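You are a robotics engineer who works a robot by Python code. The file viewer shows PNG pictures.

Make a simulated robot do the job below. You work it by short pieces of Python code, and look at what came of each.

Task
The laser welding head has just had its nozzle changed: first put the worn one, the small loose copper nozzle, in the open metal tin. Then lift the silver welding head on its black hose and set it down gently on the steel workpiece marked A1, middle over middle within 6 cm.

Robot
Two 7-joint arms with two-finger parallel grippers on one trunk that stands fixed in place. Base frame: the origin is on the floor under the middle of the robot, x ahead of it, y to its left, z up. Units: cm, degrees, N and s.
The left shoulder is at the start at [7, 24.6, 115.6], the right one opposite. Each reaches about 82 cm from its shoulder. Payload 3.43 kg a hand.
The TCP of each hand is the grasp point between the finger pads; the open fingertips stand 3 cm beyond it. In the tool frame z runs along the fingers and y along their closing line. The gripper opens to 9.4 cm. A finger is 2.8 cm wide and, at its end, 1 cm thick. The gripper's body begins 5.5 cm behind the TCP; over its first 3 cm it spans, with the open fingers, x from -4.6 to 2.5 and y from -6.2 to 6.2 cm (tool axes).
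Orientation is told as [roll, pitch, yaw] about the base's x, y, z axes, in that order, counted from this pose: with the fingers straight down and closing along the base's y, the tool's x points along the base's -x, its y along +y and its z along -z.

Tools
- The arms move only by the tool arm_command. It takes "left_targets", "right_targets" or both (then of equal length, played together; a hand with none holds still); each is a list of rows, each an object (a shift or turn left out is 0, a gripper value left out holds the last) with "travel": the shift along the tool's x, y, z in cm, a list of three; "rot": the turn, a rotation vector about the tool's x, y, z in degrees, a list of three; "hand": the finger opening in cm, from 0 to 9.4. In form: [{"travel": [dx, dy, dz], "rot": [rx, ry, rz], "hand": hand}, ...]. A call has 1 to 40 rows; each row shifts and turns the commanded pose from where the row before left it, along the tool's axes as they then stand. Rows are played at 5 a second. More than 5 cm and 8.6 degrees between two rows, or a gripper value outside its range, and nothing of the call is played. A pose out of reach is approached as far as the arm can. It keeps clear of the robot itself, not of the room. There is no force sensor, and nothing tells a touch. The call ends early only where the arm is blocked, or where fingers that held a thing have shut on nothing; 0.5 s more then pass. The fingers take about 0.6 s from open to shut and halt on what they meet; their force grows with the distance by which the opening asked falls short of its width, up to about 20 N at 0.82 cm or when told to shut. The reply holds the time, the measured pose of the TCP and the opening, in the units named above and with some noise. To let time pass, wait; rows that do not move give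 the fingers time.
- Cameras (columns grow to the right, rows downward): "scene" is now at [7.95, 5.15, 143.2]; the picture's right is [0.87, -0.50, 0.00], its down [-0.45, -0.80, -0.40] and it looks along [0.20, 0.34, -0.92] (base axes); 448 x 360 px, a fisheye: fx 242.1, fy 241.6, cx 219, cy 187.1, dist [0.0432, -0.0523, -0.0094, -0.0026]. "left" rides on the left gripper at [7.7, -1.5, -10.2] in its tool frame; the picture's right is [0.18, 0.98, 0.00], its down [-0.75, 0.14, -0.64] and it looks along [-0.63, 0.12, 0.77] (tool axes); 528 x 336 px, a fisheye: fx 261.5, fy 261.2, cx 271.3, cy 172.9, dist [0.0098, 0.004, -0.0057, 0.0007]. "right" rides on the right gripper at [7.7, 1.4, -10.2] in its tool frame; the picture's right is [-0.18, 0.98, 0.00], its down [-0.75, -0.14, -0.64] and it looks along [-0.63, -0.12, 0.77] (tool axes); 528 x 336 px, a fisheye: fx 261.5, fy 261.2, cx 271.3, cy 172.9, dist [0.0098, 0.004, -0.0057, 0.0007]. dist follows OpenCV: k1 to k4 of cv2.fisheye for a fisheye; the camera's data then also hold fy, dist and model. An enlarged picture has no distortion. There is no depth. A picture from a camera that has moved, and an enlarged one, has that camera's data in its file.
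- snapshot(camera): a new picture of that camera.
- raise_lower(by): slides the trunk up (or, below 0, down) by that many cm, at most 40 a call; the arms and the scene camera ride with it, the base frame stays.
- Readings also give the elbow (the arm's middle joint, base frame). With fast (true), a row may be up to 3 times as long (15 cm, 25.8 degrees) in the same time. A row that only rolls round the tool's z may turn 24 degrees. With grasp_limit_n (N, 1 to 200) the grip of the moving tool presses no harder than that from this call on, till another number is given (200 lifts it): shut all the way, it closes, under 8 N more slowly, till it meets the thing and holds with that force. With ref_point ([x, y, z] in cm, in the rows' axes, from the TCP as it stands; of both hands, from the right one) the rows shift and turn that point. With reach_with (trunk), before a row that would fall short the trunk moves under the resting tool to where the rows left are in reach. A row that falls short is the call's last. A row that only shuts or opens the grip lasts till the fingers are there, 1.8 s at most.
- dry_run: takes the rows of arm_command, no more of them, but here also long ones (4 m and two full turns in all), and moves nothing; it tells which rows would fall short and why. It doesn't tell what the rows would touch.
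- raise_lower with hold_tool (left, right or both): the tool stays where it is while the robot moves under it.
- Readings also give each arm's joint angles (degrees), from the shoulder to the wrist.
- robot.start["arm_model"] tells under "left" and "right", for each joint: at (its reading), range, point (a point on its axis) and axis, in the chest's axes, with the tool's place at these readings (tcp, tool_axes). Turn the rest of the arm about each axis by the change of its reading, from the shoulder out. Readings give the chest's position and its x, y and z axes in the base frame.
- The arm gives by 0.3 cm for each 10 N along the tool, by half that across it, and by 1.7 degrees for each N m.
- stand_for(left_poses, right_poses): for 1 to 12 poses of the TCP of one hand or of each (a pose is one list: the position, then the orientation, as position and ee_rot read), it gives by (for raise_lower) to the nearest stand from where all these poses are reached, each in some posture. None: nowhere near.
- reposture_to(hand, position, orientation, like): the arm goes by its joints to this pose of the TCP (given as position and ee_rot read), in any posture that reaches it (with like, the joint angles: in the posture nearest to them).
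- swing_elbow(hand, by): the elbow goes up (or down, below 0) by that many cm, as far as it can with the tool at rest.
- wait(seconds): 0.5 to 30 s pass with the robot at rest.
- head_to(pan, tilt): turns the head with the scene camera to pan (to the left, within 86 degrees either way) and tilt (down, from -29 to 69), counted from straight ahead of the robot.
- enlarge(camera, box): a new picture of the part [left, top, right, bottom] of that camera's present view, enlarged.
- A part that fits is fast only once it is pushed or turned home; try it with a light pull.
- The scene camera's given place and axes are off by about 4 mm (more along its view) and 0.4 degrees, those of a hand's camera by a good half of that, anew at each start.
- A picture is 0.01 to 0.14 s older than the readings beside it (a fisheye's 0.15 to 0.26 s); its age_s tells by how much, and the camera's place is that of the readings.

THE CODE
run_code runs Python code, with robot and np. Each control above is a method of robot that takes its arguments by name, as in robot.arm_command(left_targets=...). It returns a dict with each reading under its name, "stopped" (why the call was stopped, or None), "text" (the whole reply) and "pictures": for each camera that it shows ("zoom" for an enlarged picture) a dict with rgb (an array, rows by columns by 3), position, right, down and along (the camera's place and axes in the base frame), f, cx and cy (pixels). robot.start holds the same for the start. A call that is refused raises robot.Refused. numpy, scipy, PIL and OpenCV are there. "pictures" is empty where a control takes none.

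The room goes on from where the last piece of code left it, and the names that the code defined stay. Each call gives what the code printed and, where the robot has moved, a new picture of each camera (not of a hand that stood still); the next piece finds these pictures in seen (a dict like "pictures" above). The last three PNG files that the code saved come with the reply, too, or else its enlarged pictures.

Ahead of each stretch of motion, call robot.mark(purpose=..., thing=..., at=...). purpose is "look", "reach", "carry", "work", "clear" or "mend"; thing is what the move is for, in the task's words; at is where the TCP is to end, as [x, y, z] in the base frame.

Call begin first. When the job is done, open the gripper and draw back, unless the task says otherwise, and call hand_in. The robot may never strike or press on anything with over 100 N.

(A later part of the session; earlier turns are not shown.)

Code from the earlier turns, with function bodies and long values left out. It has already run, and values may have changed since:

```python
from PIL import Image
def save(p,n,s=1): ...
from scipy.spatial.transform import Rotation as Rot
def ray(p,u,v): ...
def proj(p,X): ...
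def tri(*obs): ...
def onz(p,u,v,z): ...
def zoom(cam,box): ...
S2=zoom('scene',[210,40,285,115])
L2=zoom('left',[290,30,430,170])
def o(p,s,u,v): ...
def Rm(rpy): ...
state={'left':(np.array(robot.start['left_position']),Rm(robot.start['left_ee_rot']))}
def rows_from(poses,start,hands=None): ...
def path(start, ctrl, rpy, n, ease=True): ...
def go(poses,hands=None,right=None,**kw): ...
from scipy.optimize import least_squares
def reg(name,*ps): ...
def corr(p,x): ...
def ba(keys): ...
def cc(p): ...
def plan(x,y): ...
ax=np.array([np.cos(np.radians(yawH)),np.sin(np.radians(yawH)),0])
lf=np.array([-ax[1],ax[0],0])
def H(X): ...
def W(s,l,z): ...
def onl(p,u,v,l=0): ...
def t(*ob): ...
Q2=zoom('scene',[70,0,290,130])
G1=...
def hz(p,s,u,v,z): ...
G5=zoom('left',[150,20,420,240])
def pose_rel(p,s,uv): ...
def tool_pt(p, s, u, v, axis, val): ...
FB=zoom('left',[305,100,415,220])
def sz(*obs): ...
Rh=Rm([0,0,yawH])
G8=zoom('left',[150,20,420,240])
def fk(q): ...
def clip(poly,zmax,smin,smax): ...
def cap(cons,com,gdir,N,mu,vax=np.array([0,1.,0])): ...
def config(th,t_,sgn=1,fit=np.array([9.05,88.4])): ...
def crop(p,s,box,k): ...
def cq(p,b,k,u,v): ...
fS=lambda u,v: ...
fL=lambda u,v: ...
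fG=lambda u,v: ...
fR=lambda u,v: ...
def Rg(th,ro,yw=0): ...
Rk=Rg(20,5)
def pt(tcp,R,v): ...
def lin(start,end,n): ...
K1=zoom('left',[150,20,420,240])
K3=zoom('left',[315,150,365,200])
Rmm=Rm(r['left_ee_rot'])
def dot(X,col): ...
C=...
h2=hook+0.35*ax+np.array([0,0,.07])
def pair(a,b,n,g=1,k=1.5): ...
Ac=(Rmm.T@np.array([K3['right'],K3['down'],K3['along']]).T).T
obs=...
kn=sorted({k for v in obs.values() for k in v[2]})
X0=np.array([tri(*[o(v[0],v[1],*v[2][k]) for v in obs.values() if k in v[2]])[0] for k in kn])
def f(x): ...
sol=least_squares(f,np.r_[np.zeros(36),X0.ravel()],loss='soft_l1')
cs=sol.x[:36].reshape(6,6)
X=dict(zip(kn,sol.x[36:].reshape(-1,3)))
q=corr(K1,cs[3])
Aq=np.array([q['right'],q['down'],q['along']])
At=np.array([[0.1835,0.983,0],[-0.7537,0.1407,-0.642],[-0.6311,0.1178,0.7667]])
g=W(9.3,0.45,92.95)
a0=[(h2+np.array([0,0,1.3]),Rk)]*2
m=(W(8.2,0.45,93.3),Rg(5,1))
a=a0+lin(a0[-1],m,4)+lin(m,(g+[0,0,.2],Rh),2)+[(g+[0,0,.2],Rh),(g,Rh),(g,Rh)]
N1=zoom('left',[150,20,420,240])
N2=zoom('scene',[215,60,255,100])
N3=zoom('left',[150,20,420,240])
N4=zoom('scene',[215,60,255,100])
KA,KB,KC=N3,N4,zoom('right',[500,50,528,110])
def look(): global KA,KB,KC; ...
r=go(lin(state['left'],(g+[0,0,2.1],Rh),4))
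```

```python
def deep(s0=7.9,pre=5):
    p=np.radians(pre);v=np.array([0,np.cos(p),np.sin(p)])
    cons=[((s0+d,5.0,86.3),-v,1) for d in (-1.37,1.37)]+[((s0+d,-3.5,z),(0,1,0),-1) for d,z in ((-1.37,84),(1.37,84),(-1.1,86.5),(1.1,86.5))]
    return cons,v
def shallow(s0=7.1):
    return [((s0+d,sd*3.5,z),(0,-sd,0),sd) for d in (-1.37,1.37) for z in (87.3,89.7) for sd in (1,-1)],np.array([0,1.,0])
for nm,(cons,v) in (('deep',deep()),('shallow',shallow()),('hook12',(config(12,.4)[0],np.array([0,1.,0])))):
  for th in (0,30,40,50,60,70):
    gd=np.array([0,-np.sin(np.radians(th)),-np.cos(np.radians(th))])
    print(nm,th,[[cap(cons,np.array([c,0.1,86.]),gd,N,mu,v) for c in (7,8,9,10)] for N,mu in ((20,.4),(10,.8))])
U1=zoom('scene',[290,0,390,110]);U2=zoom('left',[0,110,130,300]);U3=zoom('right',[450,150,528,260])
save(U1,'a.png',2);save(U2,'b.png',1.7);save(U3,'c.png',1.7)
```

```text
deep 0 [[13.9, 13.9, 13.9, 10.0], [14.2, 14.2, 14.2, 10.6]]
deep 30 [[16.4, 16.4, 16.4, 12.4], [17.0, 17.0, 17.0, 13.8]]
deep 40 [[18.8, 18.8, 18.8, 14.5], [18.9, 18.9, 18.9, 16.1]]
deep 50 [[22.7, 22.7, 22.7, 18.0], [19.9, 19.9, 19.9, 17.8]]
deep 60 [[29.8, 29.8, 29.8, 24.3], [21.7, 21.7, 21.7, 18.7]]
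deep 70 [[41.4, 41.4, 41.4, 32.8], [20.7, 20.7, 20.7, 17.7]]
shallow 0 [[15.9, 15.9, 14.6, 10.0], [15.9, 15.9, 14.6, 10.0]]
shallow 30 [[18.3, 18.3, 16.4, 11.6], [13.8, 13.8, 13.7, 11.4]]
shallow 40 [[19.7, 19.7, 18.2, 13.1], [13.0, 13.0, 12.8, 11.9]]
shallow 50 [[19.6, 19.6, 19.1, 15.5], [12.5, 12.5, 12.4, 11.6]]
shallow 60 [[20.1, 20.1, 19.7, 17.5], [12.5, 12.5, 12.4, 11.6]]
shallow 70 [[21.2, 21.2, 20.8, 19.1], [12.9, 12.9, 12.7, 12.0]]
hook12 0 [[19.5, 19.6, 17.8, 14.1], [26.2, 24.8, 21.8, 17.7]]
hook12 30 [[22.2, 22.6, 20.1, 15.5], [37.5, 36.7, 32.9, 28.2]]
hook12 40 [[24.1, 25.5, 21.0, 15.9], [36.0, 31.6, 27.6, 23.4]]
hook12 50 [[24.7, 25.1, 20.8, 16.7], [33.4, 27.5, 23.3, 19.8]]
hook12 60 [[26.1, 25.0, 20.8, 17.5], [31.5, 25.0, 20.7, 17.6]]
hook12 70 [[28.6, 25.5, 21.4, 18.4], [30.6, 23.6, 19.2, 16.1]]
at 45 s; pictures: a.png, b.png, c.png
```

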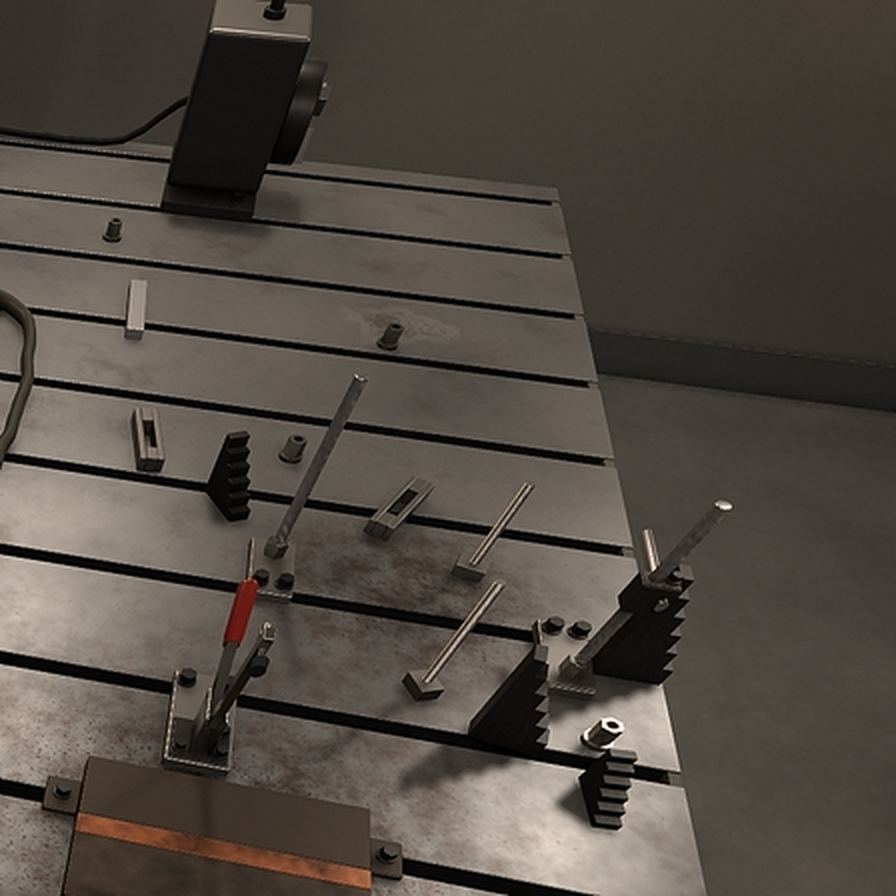

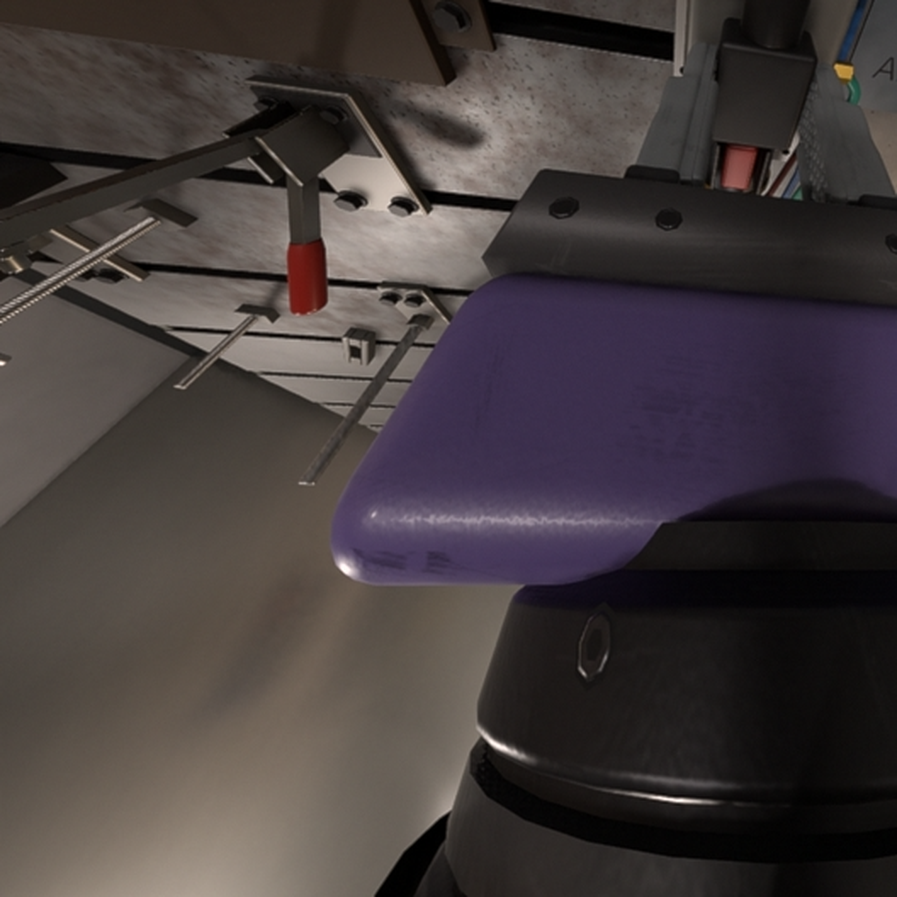

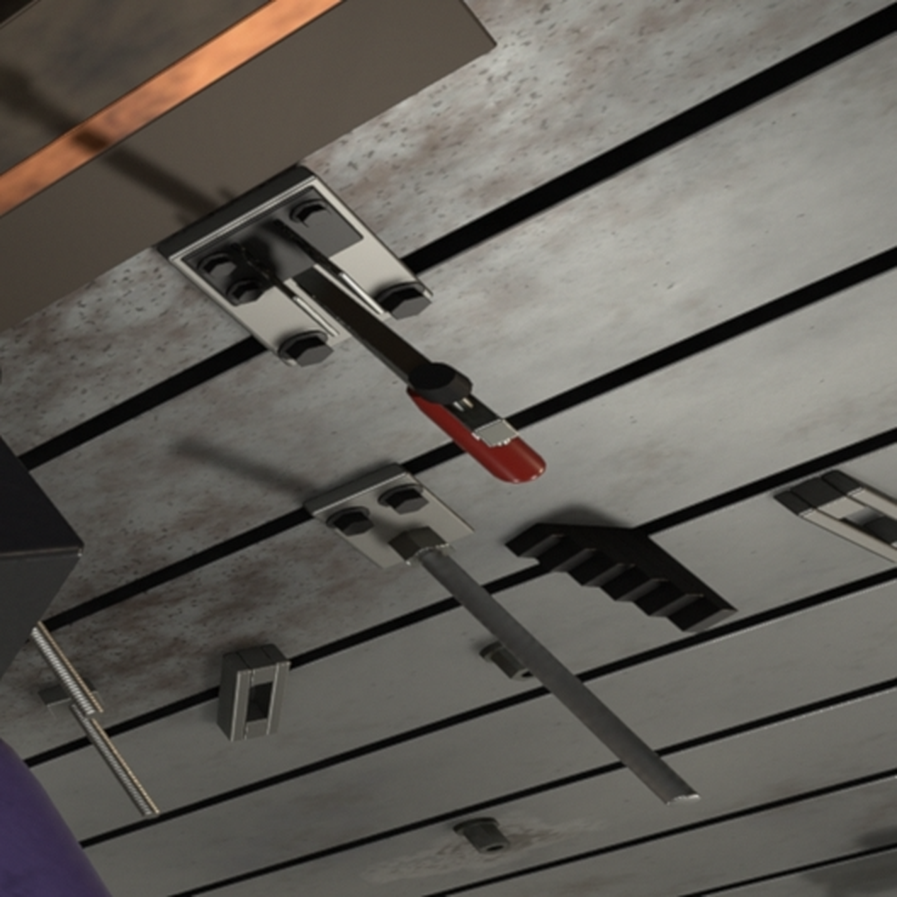

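```python
reg('scene',U1,KB);reg('left',U2,KA);reg('right',U3)
print('clamp handle',t(o(U1,2,247,583),o(U2,1.7,309,312),o(U3,1.7,526,474)))
print('clamp arm tip',t(o(U1,2,270,625),o(U3,1.7,500,440)))
print('clamp pad',t(o(U1,2,259,667),o(U3,1.7,438,378)))
print('clamp base corner',t(o(U1,2,165,758),o(U2,1.7,348,95),o(U3,1.7,315,177)))
print('fixture corner',t(o(U1,2,89,758),o(U2,1.7,446,85),o(U3,1.7,496,44)))
print('head holes',[hz(KB,1.8,*q,82.72) for q in [(1385-806,666),(1541-806,153),(1067-806,600)]])
print('body',[hz(KA,1.5,*q,89.7) for q in [(1046-792,55),(1360-792,128)]],'cam',[hz(KA,1.5,*q,92.4) for q in [(1080-792,365),(1243-792,388),(1062-792,535),(1198-792,550)]])
def rolled(pose,th,piv):
    M=Rot.from_rotvec(ax*np.radians(th)).as_matrix();return (piv+M@(pose[0]-piv),M@pose[1])
lc=0.45
gd=(W(8.0,lc+0.65,87.5),Rg(0,-5))
piv=W(0,lc-5,81.95)
for ds in (0,-3,-5):
  for th in (50,60):
    seq=[gd]+[(rolled(gd,x,piv)[0]+ds*ax,rolled(gd,x,piv)[1]) for x in np.linspace(5,th,12)]
    e=seq[-1];seq+=[(e[0]+[0,0,5],e[1]),(e[0]+[0,0,5]+15.5*lf+(-5.3-ds)*ax,e[1]),(e[0]+15.5*lf+(-5.3-ds)*ax,e[1])]
    print(ds,th,'tcp',H(e[0]),'wrist',H(e[0]-19*e[1][:,2]),robot.dry_run(left_targets=rows_from(seq,state['left']))['text'])
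```

```text
clamp handle (array([ 36.21, -31.22,  91.31]), [0.19, 0.24, 0.13])
clamp arm tip (array([ 21.65, -31.39,  95.97]), [0.07, 0.07])
clamp pad (array([ 17.69, -31.26,  94.72]), [0.1, 0.1])
clamp base corner (array([ 20.8 , -28.05,  82.36]), [0.08, 0.12, 0.05])
fixture corner (array([ 18.3 , -20.35,  82.72]), [0.12, 0.15, 0.05])
head holes [array([ 2.000e-02, -3.840e+00,  8.272e+01]), array([20.  , -3.93, 82.72]), array([1.000e-02, 4.790e+00, 8.272e+01])]
body [array([ 2.45, -2.85, 89.7 ]), array([ 2.47,  3.55, 89.7 ])] cam [array([ 7.33, -1.41, 92.4 ]), array([ 7.22,  2.12, 92.4 ]), array([12.05, -1.31, 92.4 ]), array([11.92,  2.29, 92.4 ])]
0 50 tcp [ 8.   -5.17 89.85] wrist [  8.   -20.73 100.74] every row is in reach
0 60 tcp [ 8.   -6.53 89.62] wrist [  8.   -23.75  97.65] left hand would fall short: row 12, 13, 14 (row 12: the arm is stretched; short by 0.3 cm and 2.0 degrees; another posture of the arm reaches the last pose; with reach_with the robot looks for a place from which the rows are in reach)
-3 50 tcp [ 5.   -5.17 89.85] wrist [  5.   -20.73 100.74] every row is in reach
-3 60 tcp [ 5.   -6.53 89.62] wrist [  5.   -23.75  97.65] every row is in reach
-5 50 tcp [ 3.   -5.17 89.85] wrist [  3.   -20.73 100.74] every row is in reach
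-5 60 tcp [ 3.   -6.53 89.62] wrist [  3.   -23.75  97.65] every row is in reach
at 45 s; pictures: scene
```

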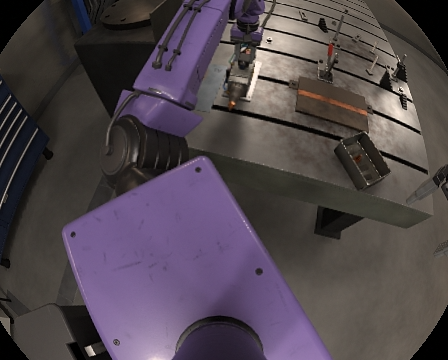

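```python
Rd=Rg(0,-5);gd=(W(7.97,1.06,87.45),Rd)
robot.mark(purpose='mend',thing='silver welding head (deep grip after the slips)',at=gd[0].round(1).tolist())
a0=[(g+[0,0,1.55],Rh)]*2
m=(gd[0]-5.6*Rd[:,2],Rd)
a=a0+lin(a0[-1],m,3)+lin(m,gd,8)
r=go(a,hands=[None,9.4]+[None]*11)
print(H(r['left_position']));look()
```

```text
time: 48.1
left_position: [48.12, 60.92, 87.42]
left_ee_rot: [5.0, 0.4, 45.0]
left_finger_gap: 9.37
left_joint angles: [118.2, 28.3, -28.7, 65.2, 26.7, -60.2, 16.9]
left_elbow: [30.22, 39.59, 125.25]
right_position: [38.88, -6.03, 117.89]
right_ee_rot: [0.1, 0.0, 0.0]
right_finger_gap: 9.4
right_joint angles: [140.1, 29.5, 72.3, 105.4, 99.1, 107.9, -146.0]
right_elbow: [24.54, -36.39, 135.29]
left joints allow a turn about the tool's z of: [220.0, -170.0]
trunk travel left (down, up): [-73.6, 10.4]
chest position: [-0.03, 0.08, 115.68]
chest axes: [[1.0, 0.0, -0.0003], [0.0, 1.0, -0.0003], [0.0003, 0.0003, 1.0]]
head pan, tilt: [60.3, 66.6]
aim [48.11146188 61.04754406 87.45      ] stopped None
[ 7.89  0.96 87.42]
at 48 s; pictures: scene, left, a.png, b.png, c.png
```

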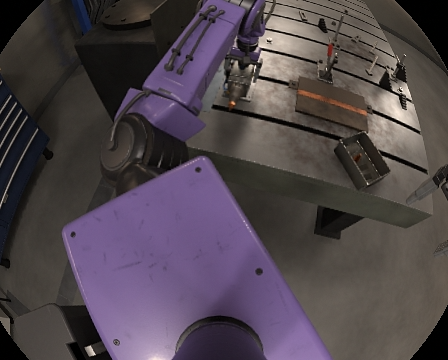

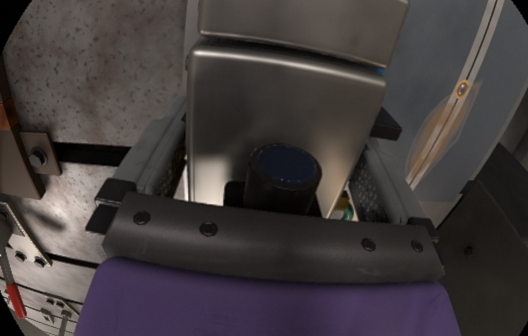

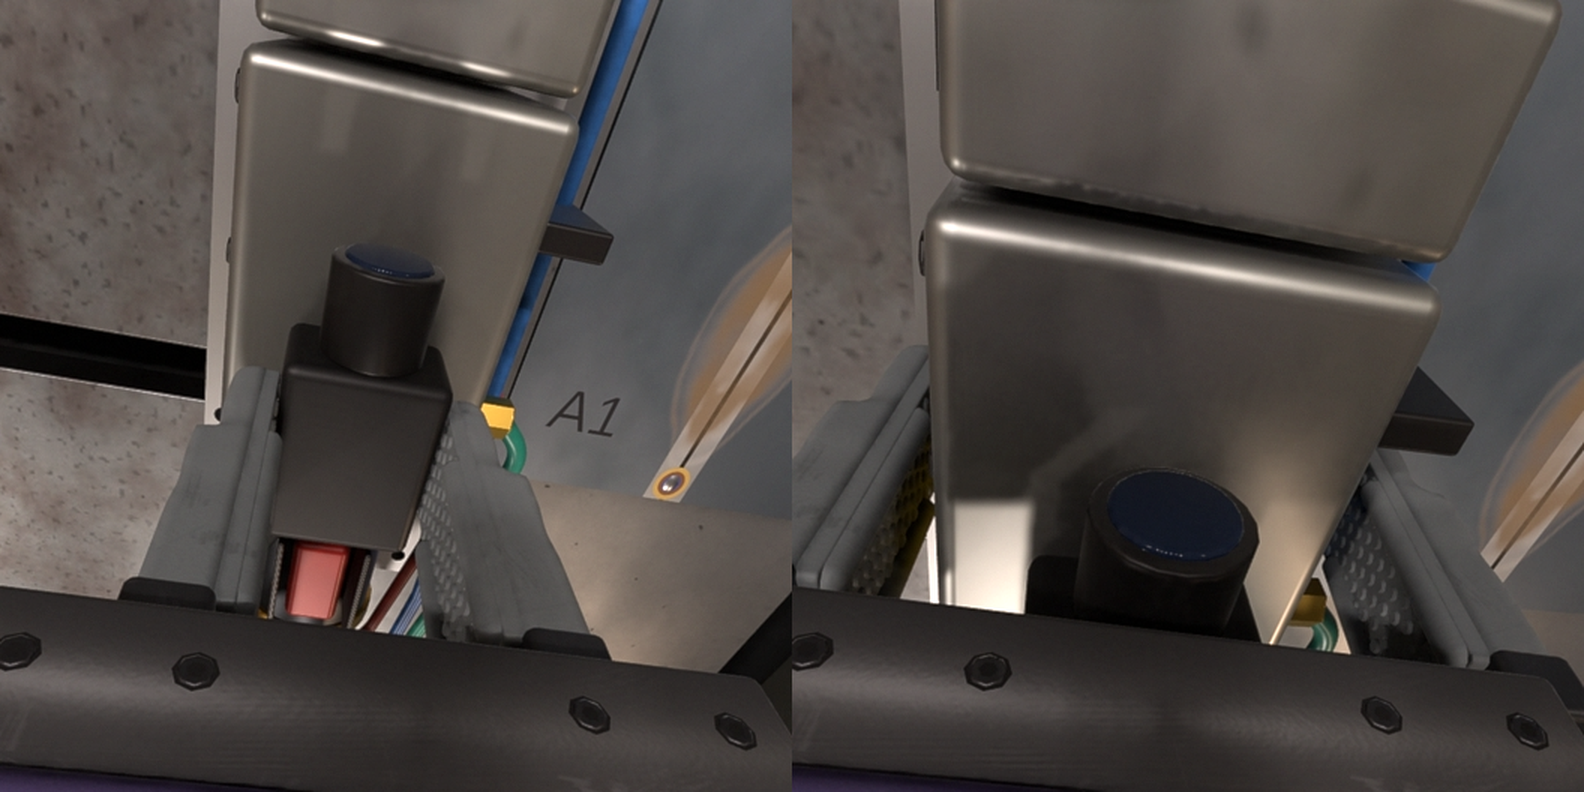

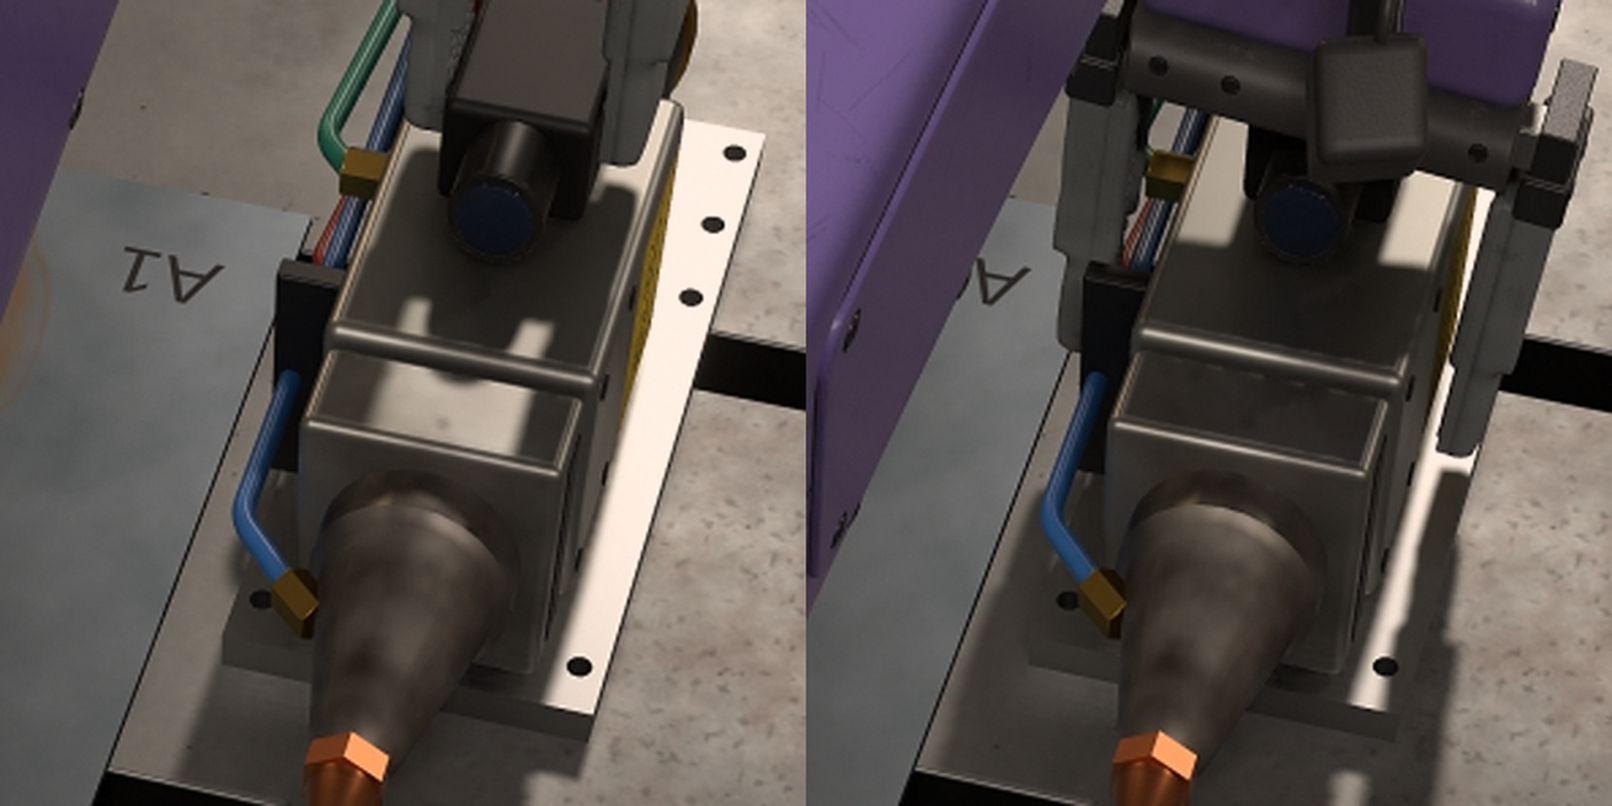

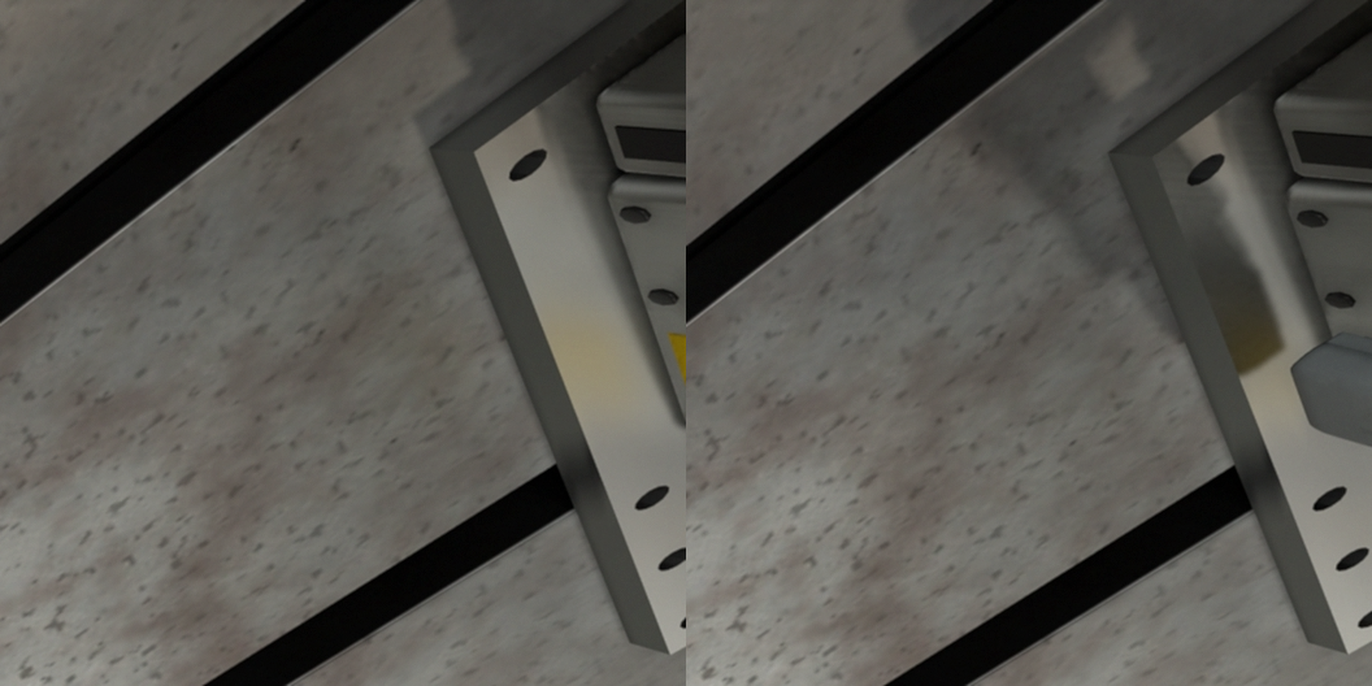

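```python
r=go([gd],hands=[0]);print(H(r['left_position']))
KA=zoom('left',[150,20,420,240]);KB=zoom('scene',[215,60,255,100]);KC=zoom('right',[500,50,528,110]);REF=KA
robot.mark(purpose='carry',thing='silver welding head to workpiece A1 (tipped so that the lower finger bears it)',at=W(2.4,16.5,87.7).round(1).tolist())
UP=np.array([0,0,1.])
def tip(th,dz,sh=np.zeros(3)):
    p,R=rolled(gd,th,piv);return (p+dz*UP+sh,R)
r=go([tip(x,min(.45,x*.2)) for x in np.linspace(1,8,7)]);print(H(r['left_position']),H(state['left'][0]));look()
```

```text
time: 49.1
left_position: [48.1, 60.89, 87.54]
left_ee_rot: [4.6, 0.3, 45.6]
left_finger_gap: 8.66
left_joint angles: [118.3, 28.5, -28.6, 65.3, 26.9, -60.1, 17.1]
left_elbow: [30.13, 39.76, 125.21]
right_position: [38.97, -6.04, 118.0]
right_ee_rot: [0.1, 0.0, 0.0]
right_finger_gap: 9.4
right_joint angles: [140.2, 29.5, 72.3, 105.4, 99.1, 107.9, -146.0]
right_elbow: [24.54, -36.39, 135.29]
left joints allow a turn about the tool's z of: [220.0, -170.0]
trunk travel left (down, up): [-73.6, 10.4]
chest position: [-0.02, -0.04, 115.63]
chest axes: [[1.0, 0.0002, 0.0004], [-0.0002, 1.0, 0.0], [-0.0004, 0.0, 1.0]]
head pan, tilt: [60.3, 66.6]
aim [48.11146188 61.04754406 87.45      ] stopped None
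[ 7.85  0.96 87.54]
time: 51.1
left_position: [48.52, 60.5, 88.05]
left_ee_rot: [11.8, 0.5, 45.3]
left_finger_gap: 8.66
left_joint angles: [116.1, 23.1, -30.8, 64.4, 25.4, -63.0, 22.8]
left_elbow: [31.47, 37.39, 124.98]
right_position: [39.1, -5.87, 117.92]
right_ee_rot: [0.0, 0.1, 0.0]
right_finger_gap: 9.4
right_joint angles: [140.2, 29.5, 72.3, 105.4, 99.1, 107.9, -146.0]
right_elbow: [24.54, -36.39, 135.29]
left joints allow a turn about the tool's z of: [230.0, -160.0]
trunk travel left (down, up): [-73.6, 10.4]
chest position: [0.07, 0.11, 115.67]
chest axes: [[1.0, 0.0, -0.0007], [0.0, 1.0, -0.0019], [0.0007, 0.0019, 1.0]]
head pan, tilt: [60.3, 66.6]
aim [48.69219833 60.46855857 88.62723547] stopped None
[ 7.87  0.38 88.05] [ 7.97  0.24 88.63]
at 51 s; pictures: scene, left, a.png, b.png, c.png
```

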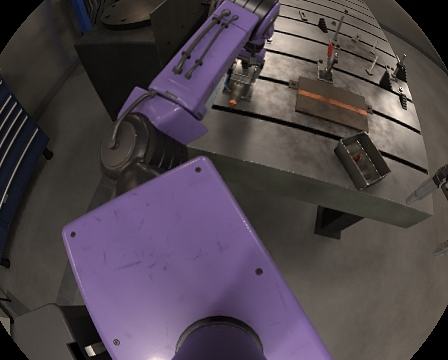

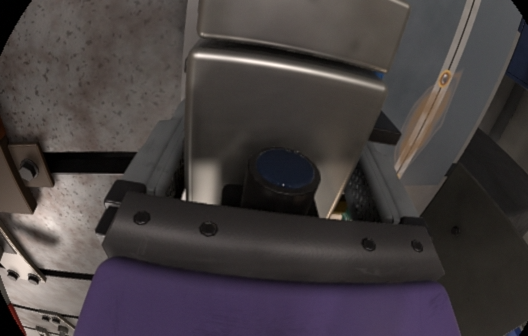

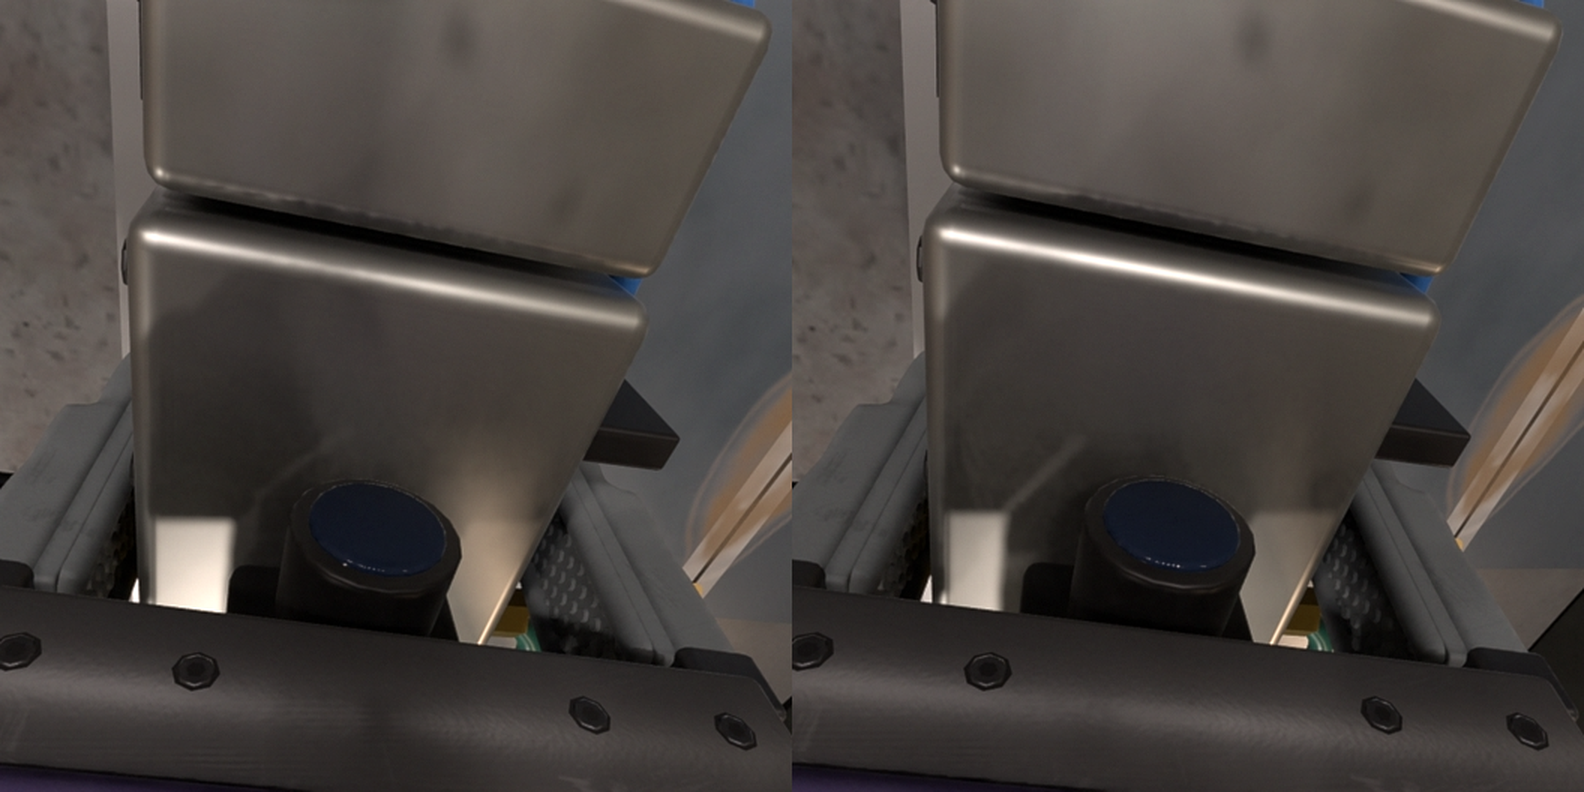

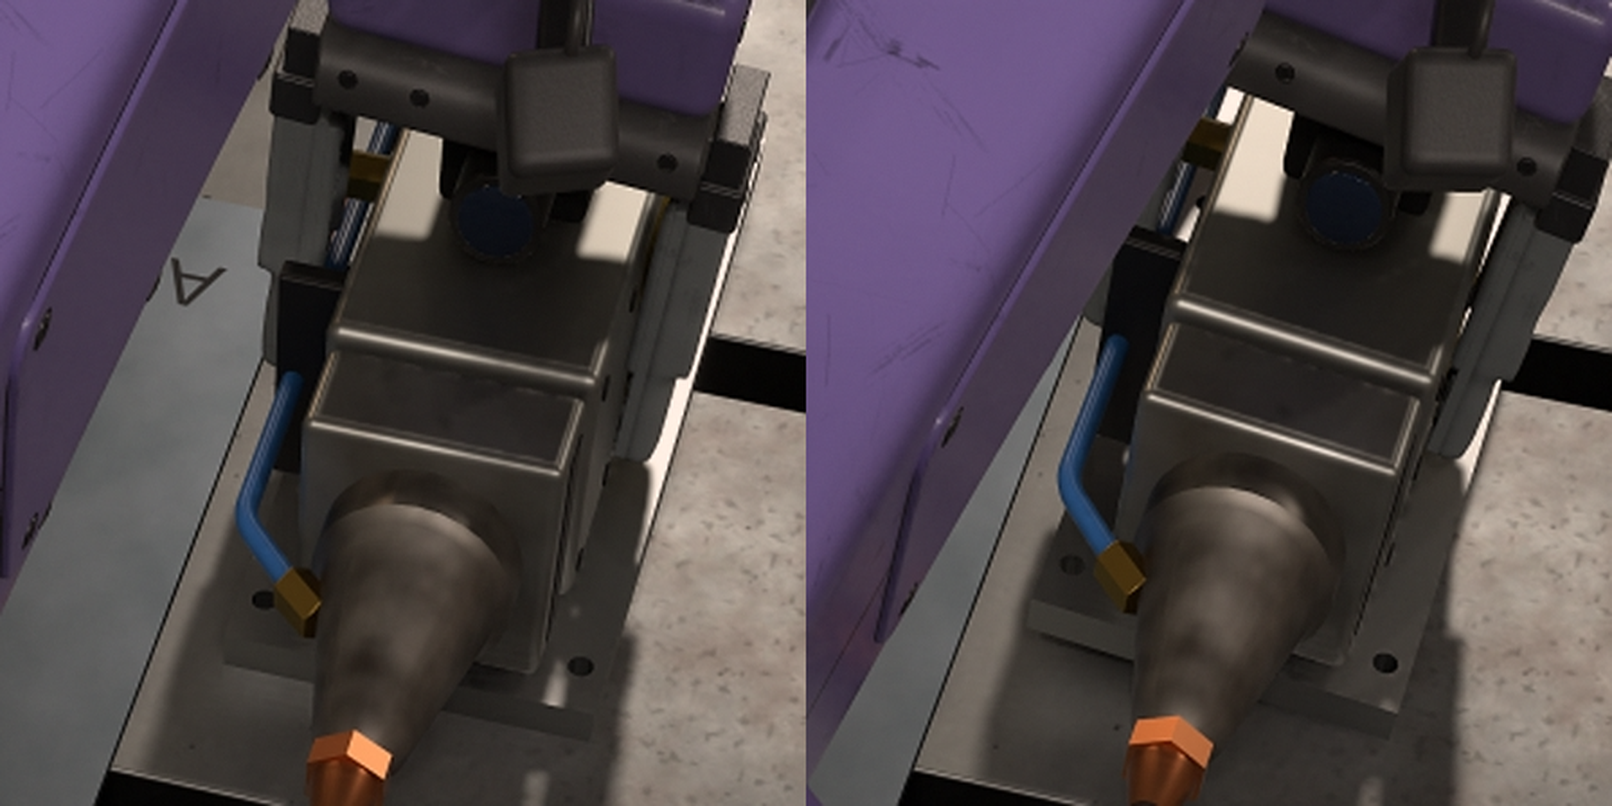

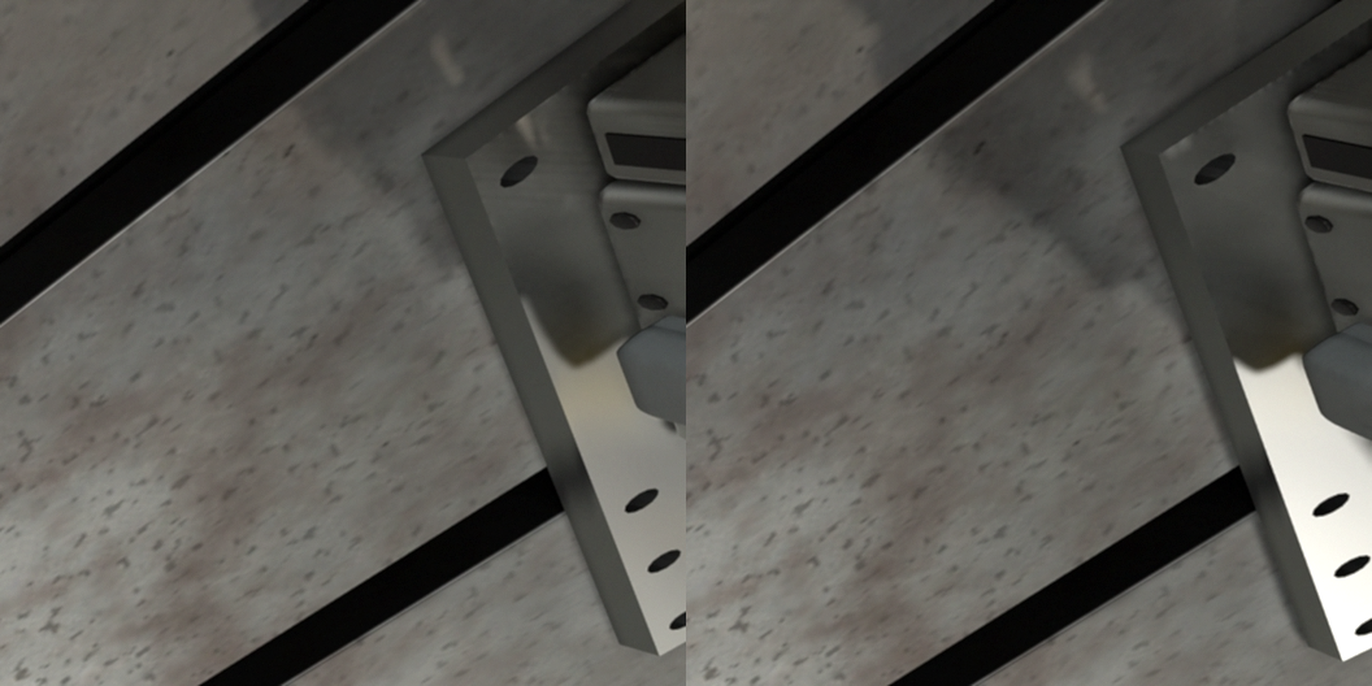

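```python
def look():
    global KA,KB,KC
    A_=zoom('left',[150,20,420,240]);B_=zoom('scene',[170,0,350,130]);C_=zoom('right',[470,30,528,150])
    pair(REF,A_,'a.png',1.3,1.5);save(B_,'b.png',2);save(C_,'c.png',1.7);KA,KB,KC=A_,B_,C_
r=go([tip(x,.45) for x in np.linspace(11,38,9)]);print(H(r['left_position']),H(state['left'][0]));look()
```

```text
time: 53.5
left_position: [51.2, 57.96, 90.58]
left_ee_rot: [41.7, -0.4, 45.2]
left_finger_gap: 8.49
left_joint angles: [100.4, 9.6, -37.5, 47.5, 22.2, -87.1, 49.3]
left_elbow: [35.14, 31.17, 118.27]
right_position: [38.88, -6.15, 117.98]
right_ee_rot: [0.2, -0.1, -0.1]
right_finger_gap: 9.4
right_joint angles: [140.1, 29.5, 72.3, 105.4, 99.0, 107.9, -145.9]
right_elbow: [24.54, -36.39, 135.29]
left joints allow a turn about the tool's z of: [250.0, -130.0]
trunk travel left (down, up): [-73.6, 10.4]
chest position: [-0.22, -0.08, 115.56]
chest axes: [[1.0, 0.0001, 0.0024], [-0.0001, 1.0, 0.0004], [-0.0024, -0.0004, 1.0]]
head pan, tilt: [60.3, 66.6]
aim [51.35163768 57.81713763 90.18792002] stopped None
[ 7.96 -3.31 90.58] [ 7.97 -3.52 90.19]
at 54 s; pictures: scene, right, left, a.png, b.png, c.png
```

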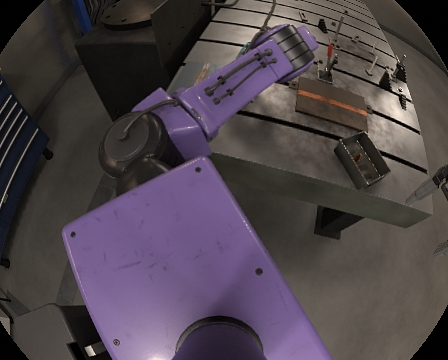

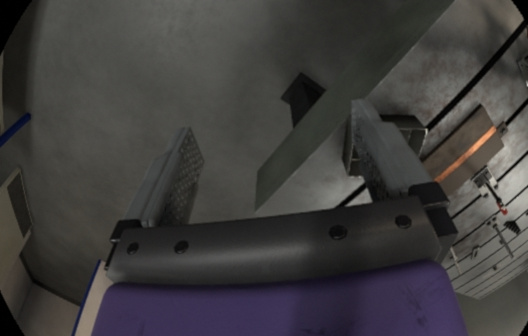

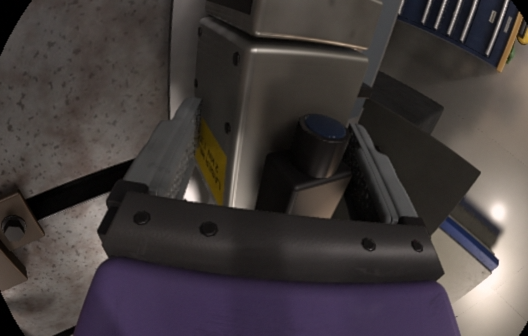

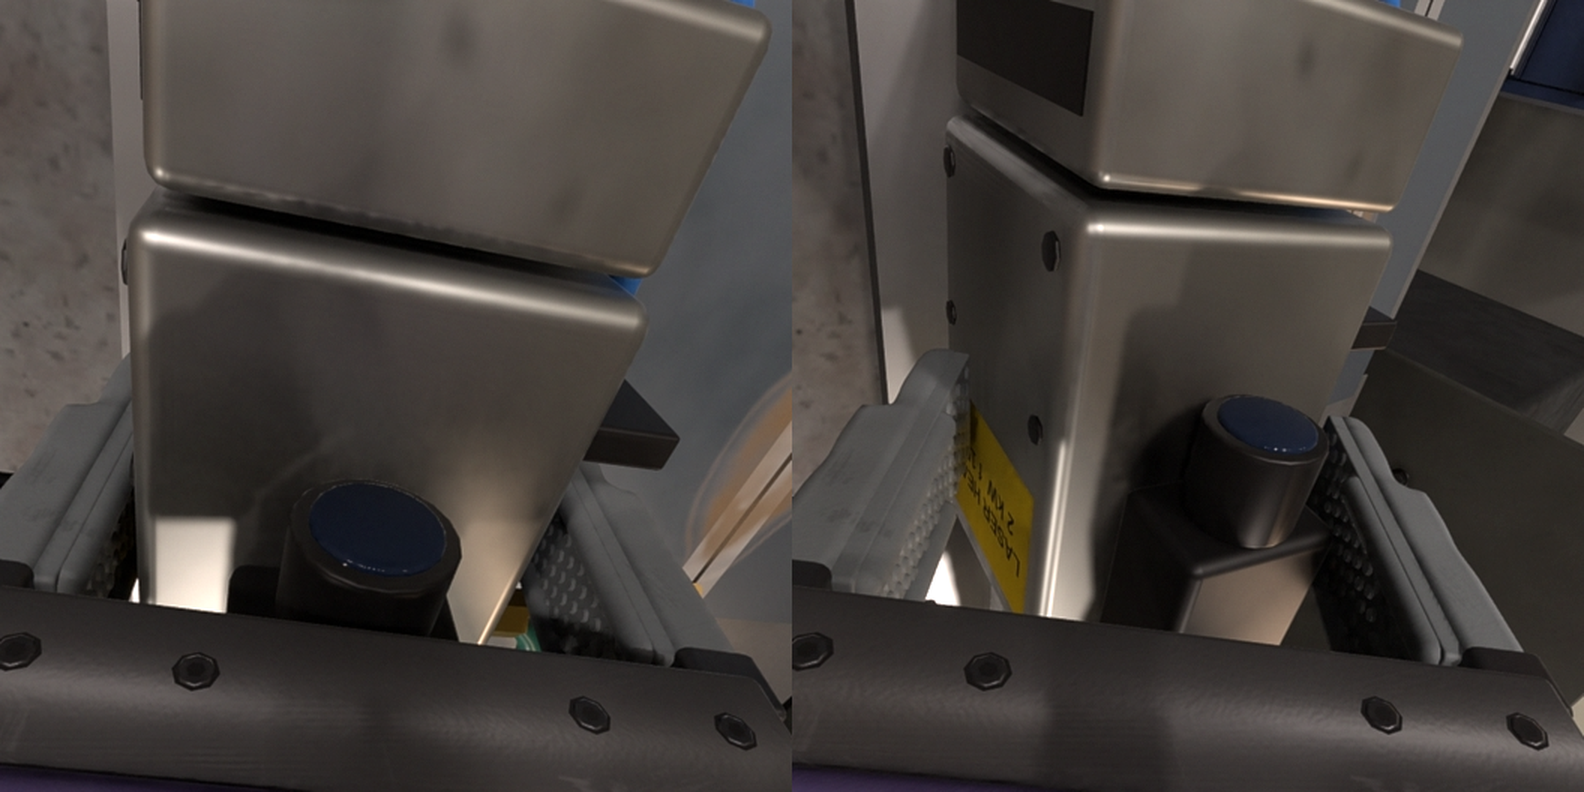

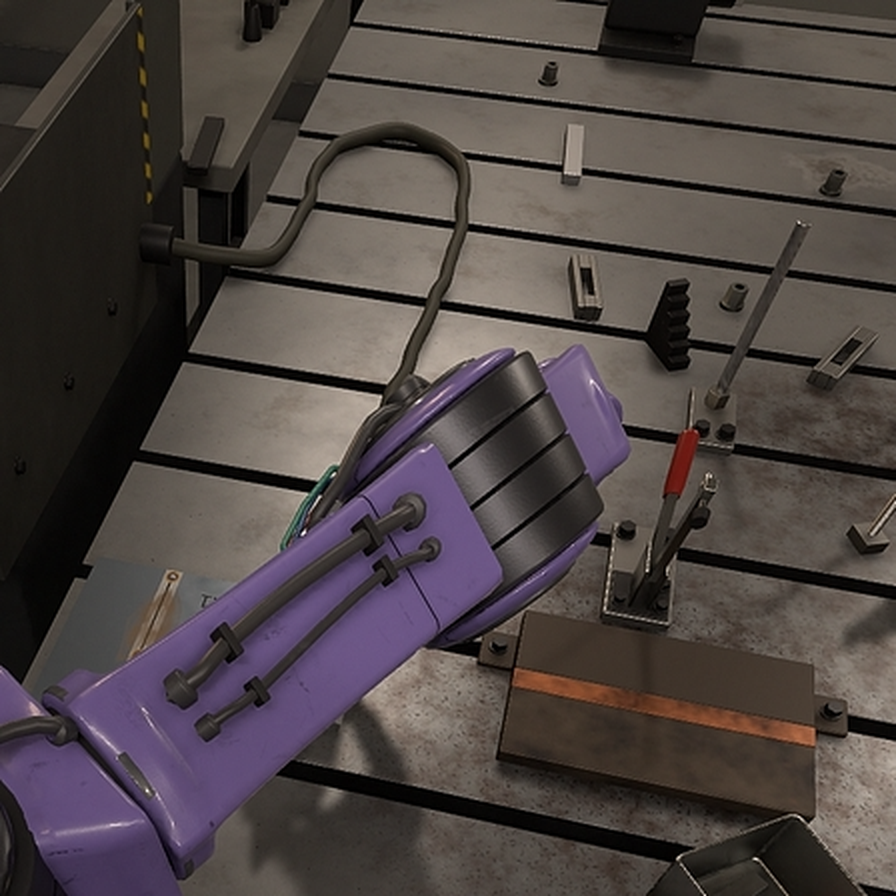

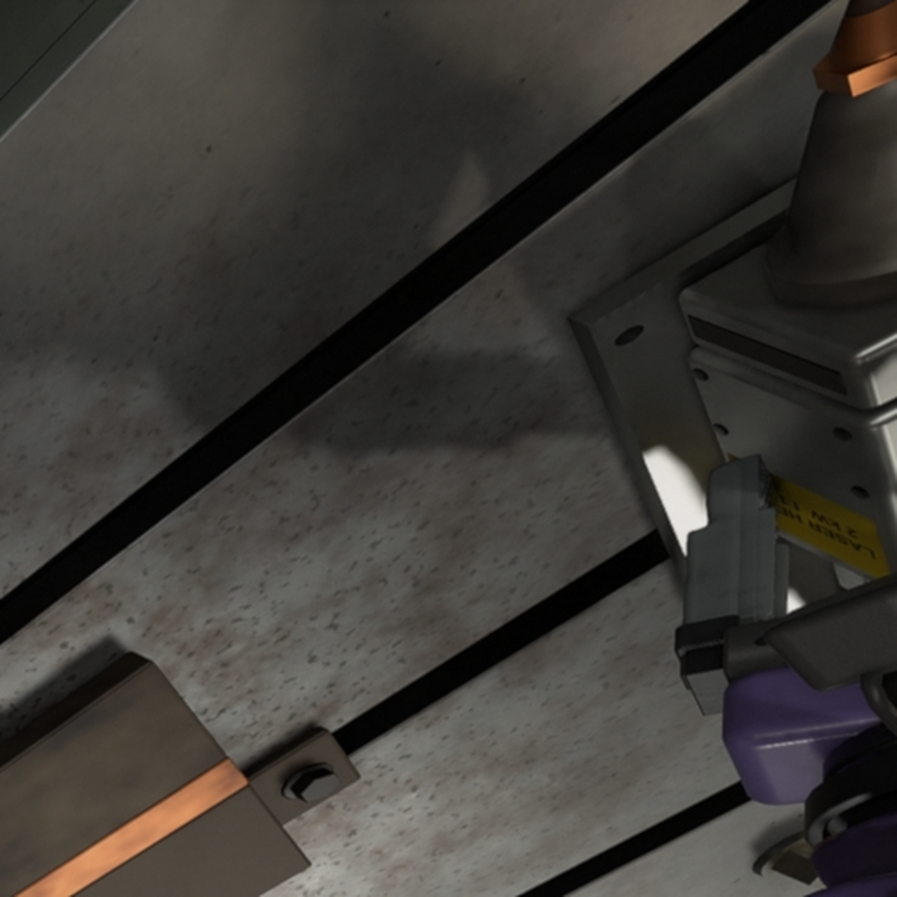

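```python
Cs=C.copy();C[1]=np.array([-0.16,0,0,0,-0.07,0.13])
Xm={k:H(v)-np.array([0,.22,0]) for k,v in X.items()}
def head_pose(p,s,d,x0=None):
    reg('left',p);p=cc(p);c0=np.array([8,-5,81.95])
    def f(x):
        R=Rot.from_rotvec(np.radians(x[3:])).as_matrix()
        return np.concatenate([proj(p,W(*(R@(Xm[k]-c0)+c0+x[:3])))-np.array(o(p,s,*q)[1:]) for k,q in d.items()])
    s_=least_squares(f,np.zeros(6) if x0 is None else x0);return s_.x.round(2),np.abs(s_.fun).max().round(1)
print('ref',head_pose(REF,1.5,dict(fbRr=(160,174),fbLr=(648,270),fbLf=(760,38),bR=(149,235),bL=(638,323),lens=(378,530),bro=(678,439),brr=(662,467))))
print('now',head_pose(KA,1.5,dict(fbRr=(1106-792,179),fbLr=(1388-792,207),fbLf=(1457-792,45),bR=(1094-792,229),bL=(1385-792,240),lens=(1269-792,426),bro=(1396-792,323),brr=(1388-792,346),cfR=(1198-792,573))))
save(zoom('left',[290,70,430,230]),'a.png',2)
```

```text
ref (array([ 0.3 ,  0.55, -0.04, -0.03,  0.02, -0.43]), np.float64(2.8))
now (array([ 0.41,  0.19, -0.18, 13.35,  0.78,  0.33]), np.float64(3.3))
at 54 s; pictures: a.png
```

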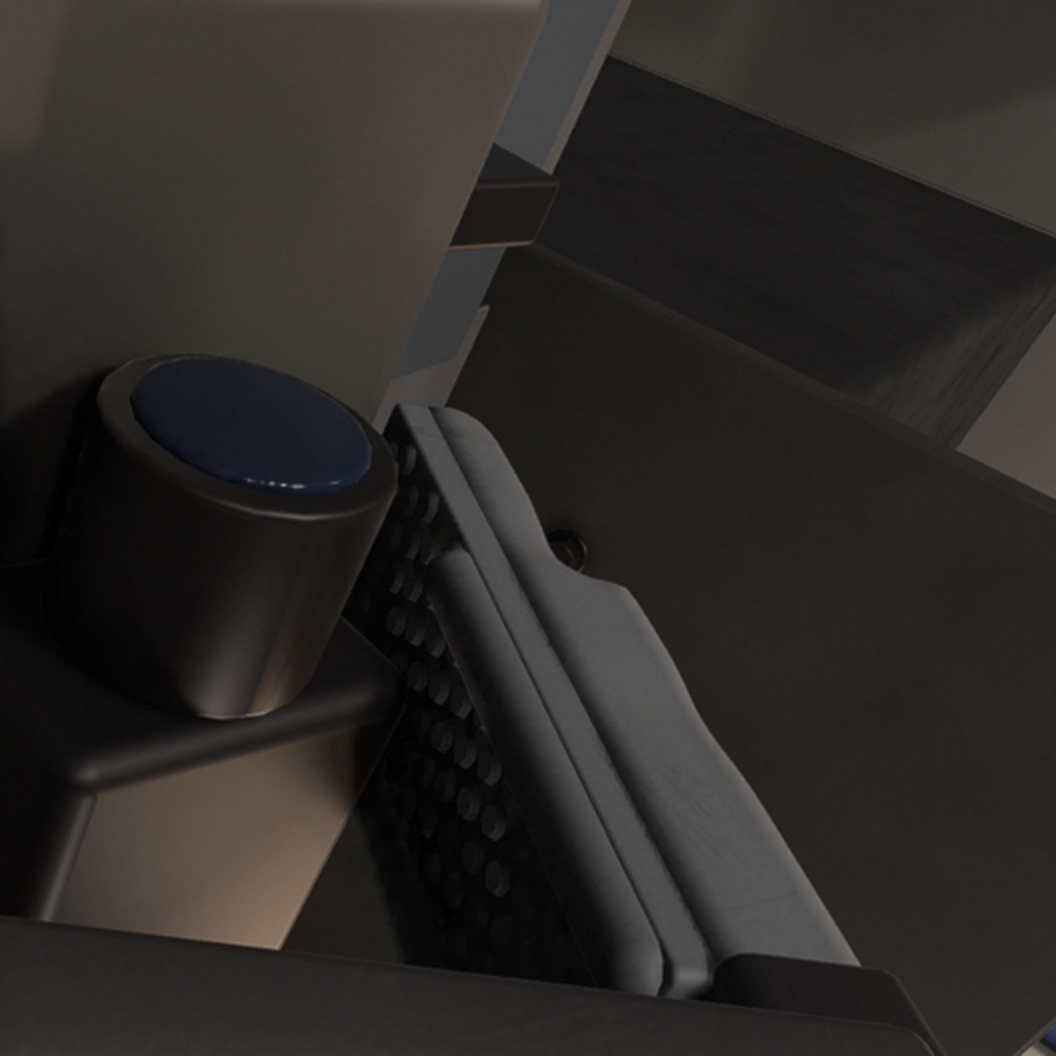

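```python
Q3=zoom('scene',[70,0,290,130])
def cr(p,b,k): return np.array(Image.fromarray(p['rgb']).crop(b).resize(((b[2]-b[0])*k,(b[3]-b[1])*k),Image.LANCZOS))
Image.fromarray(np.hstack([cr(Q2,(280,100,448,300),5),cr(Q3,(280,100,448,300),5)])).save('a.png')
save(zoom('left',[0,150,130,336]),'b.png',1.5)
```

```text
at 54 s; pictures: a.png, b.png
```

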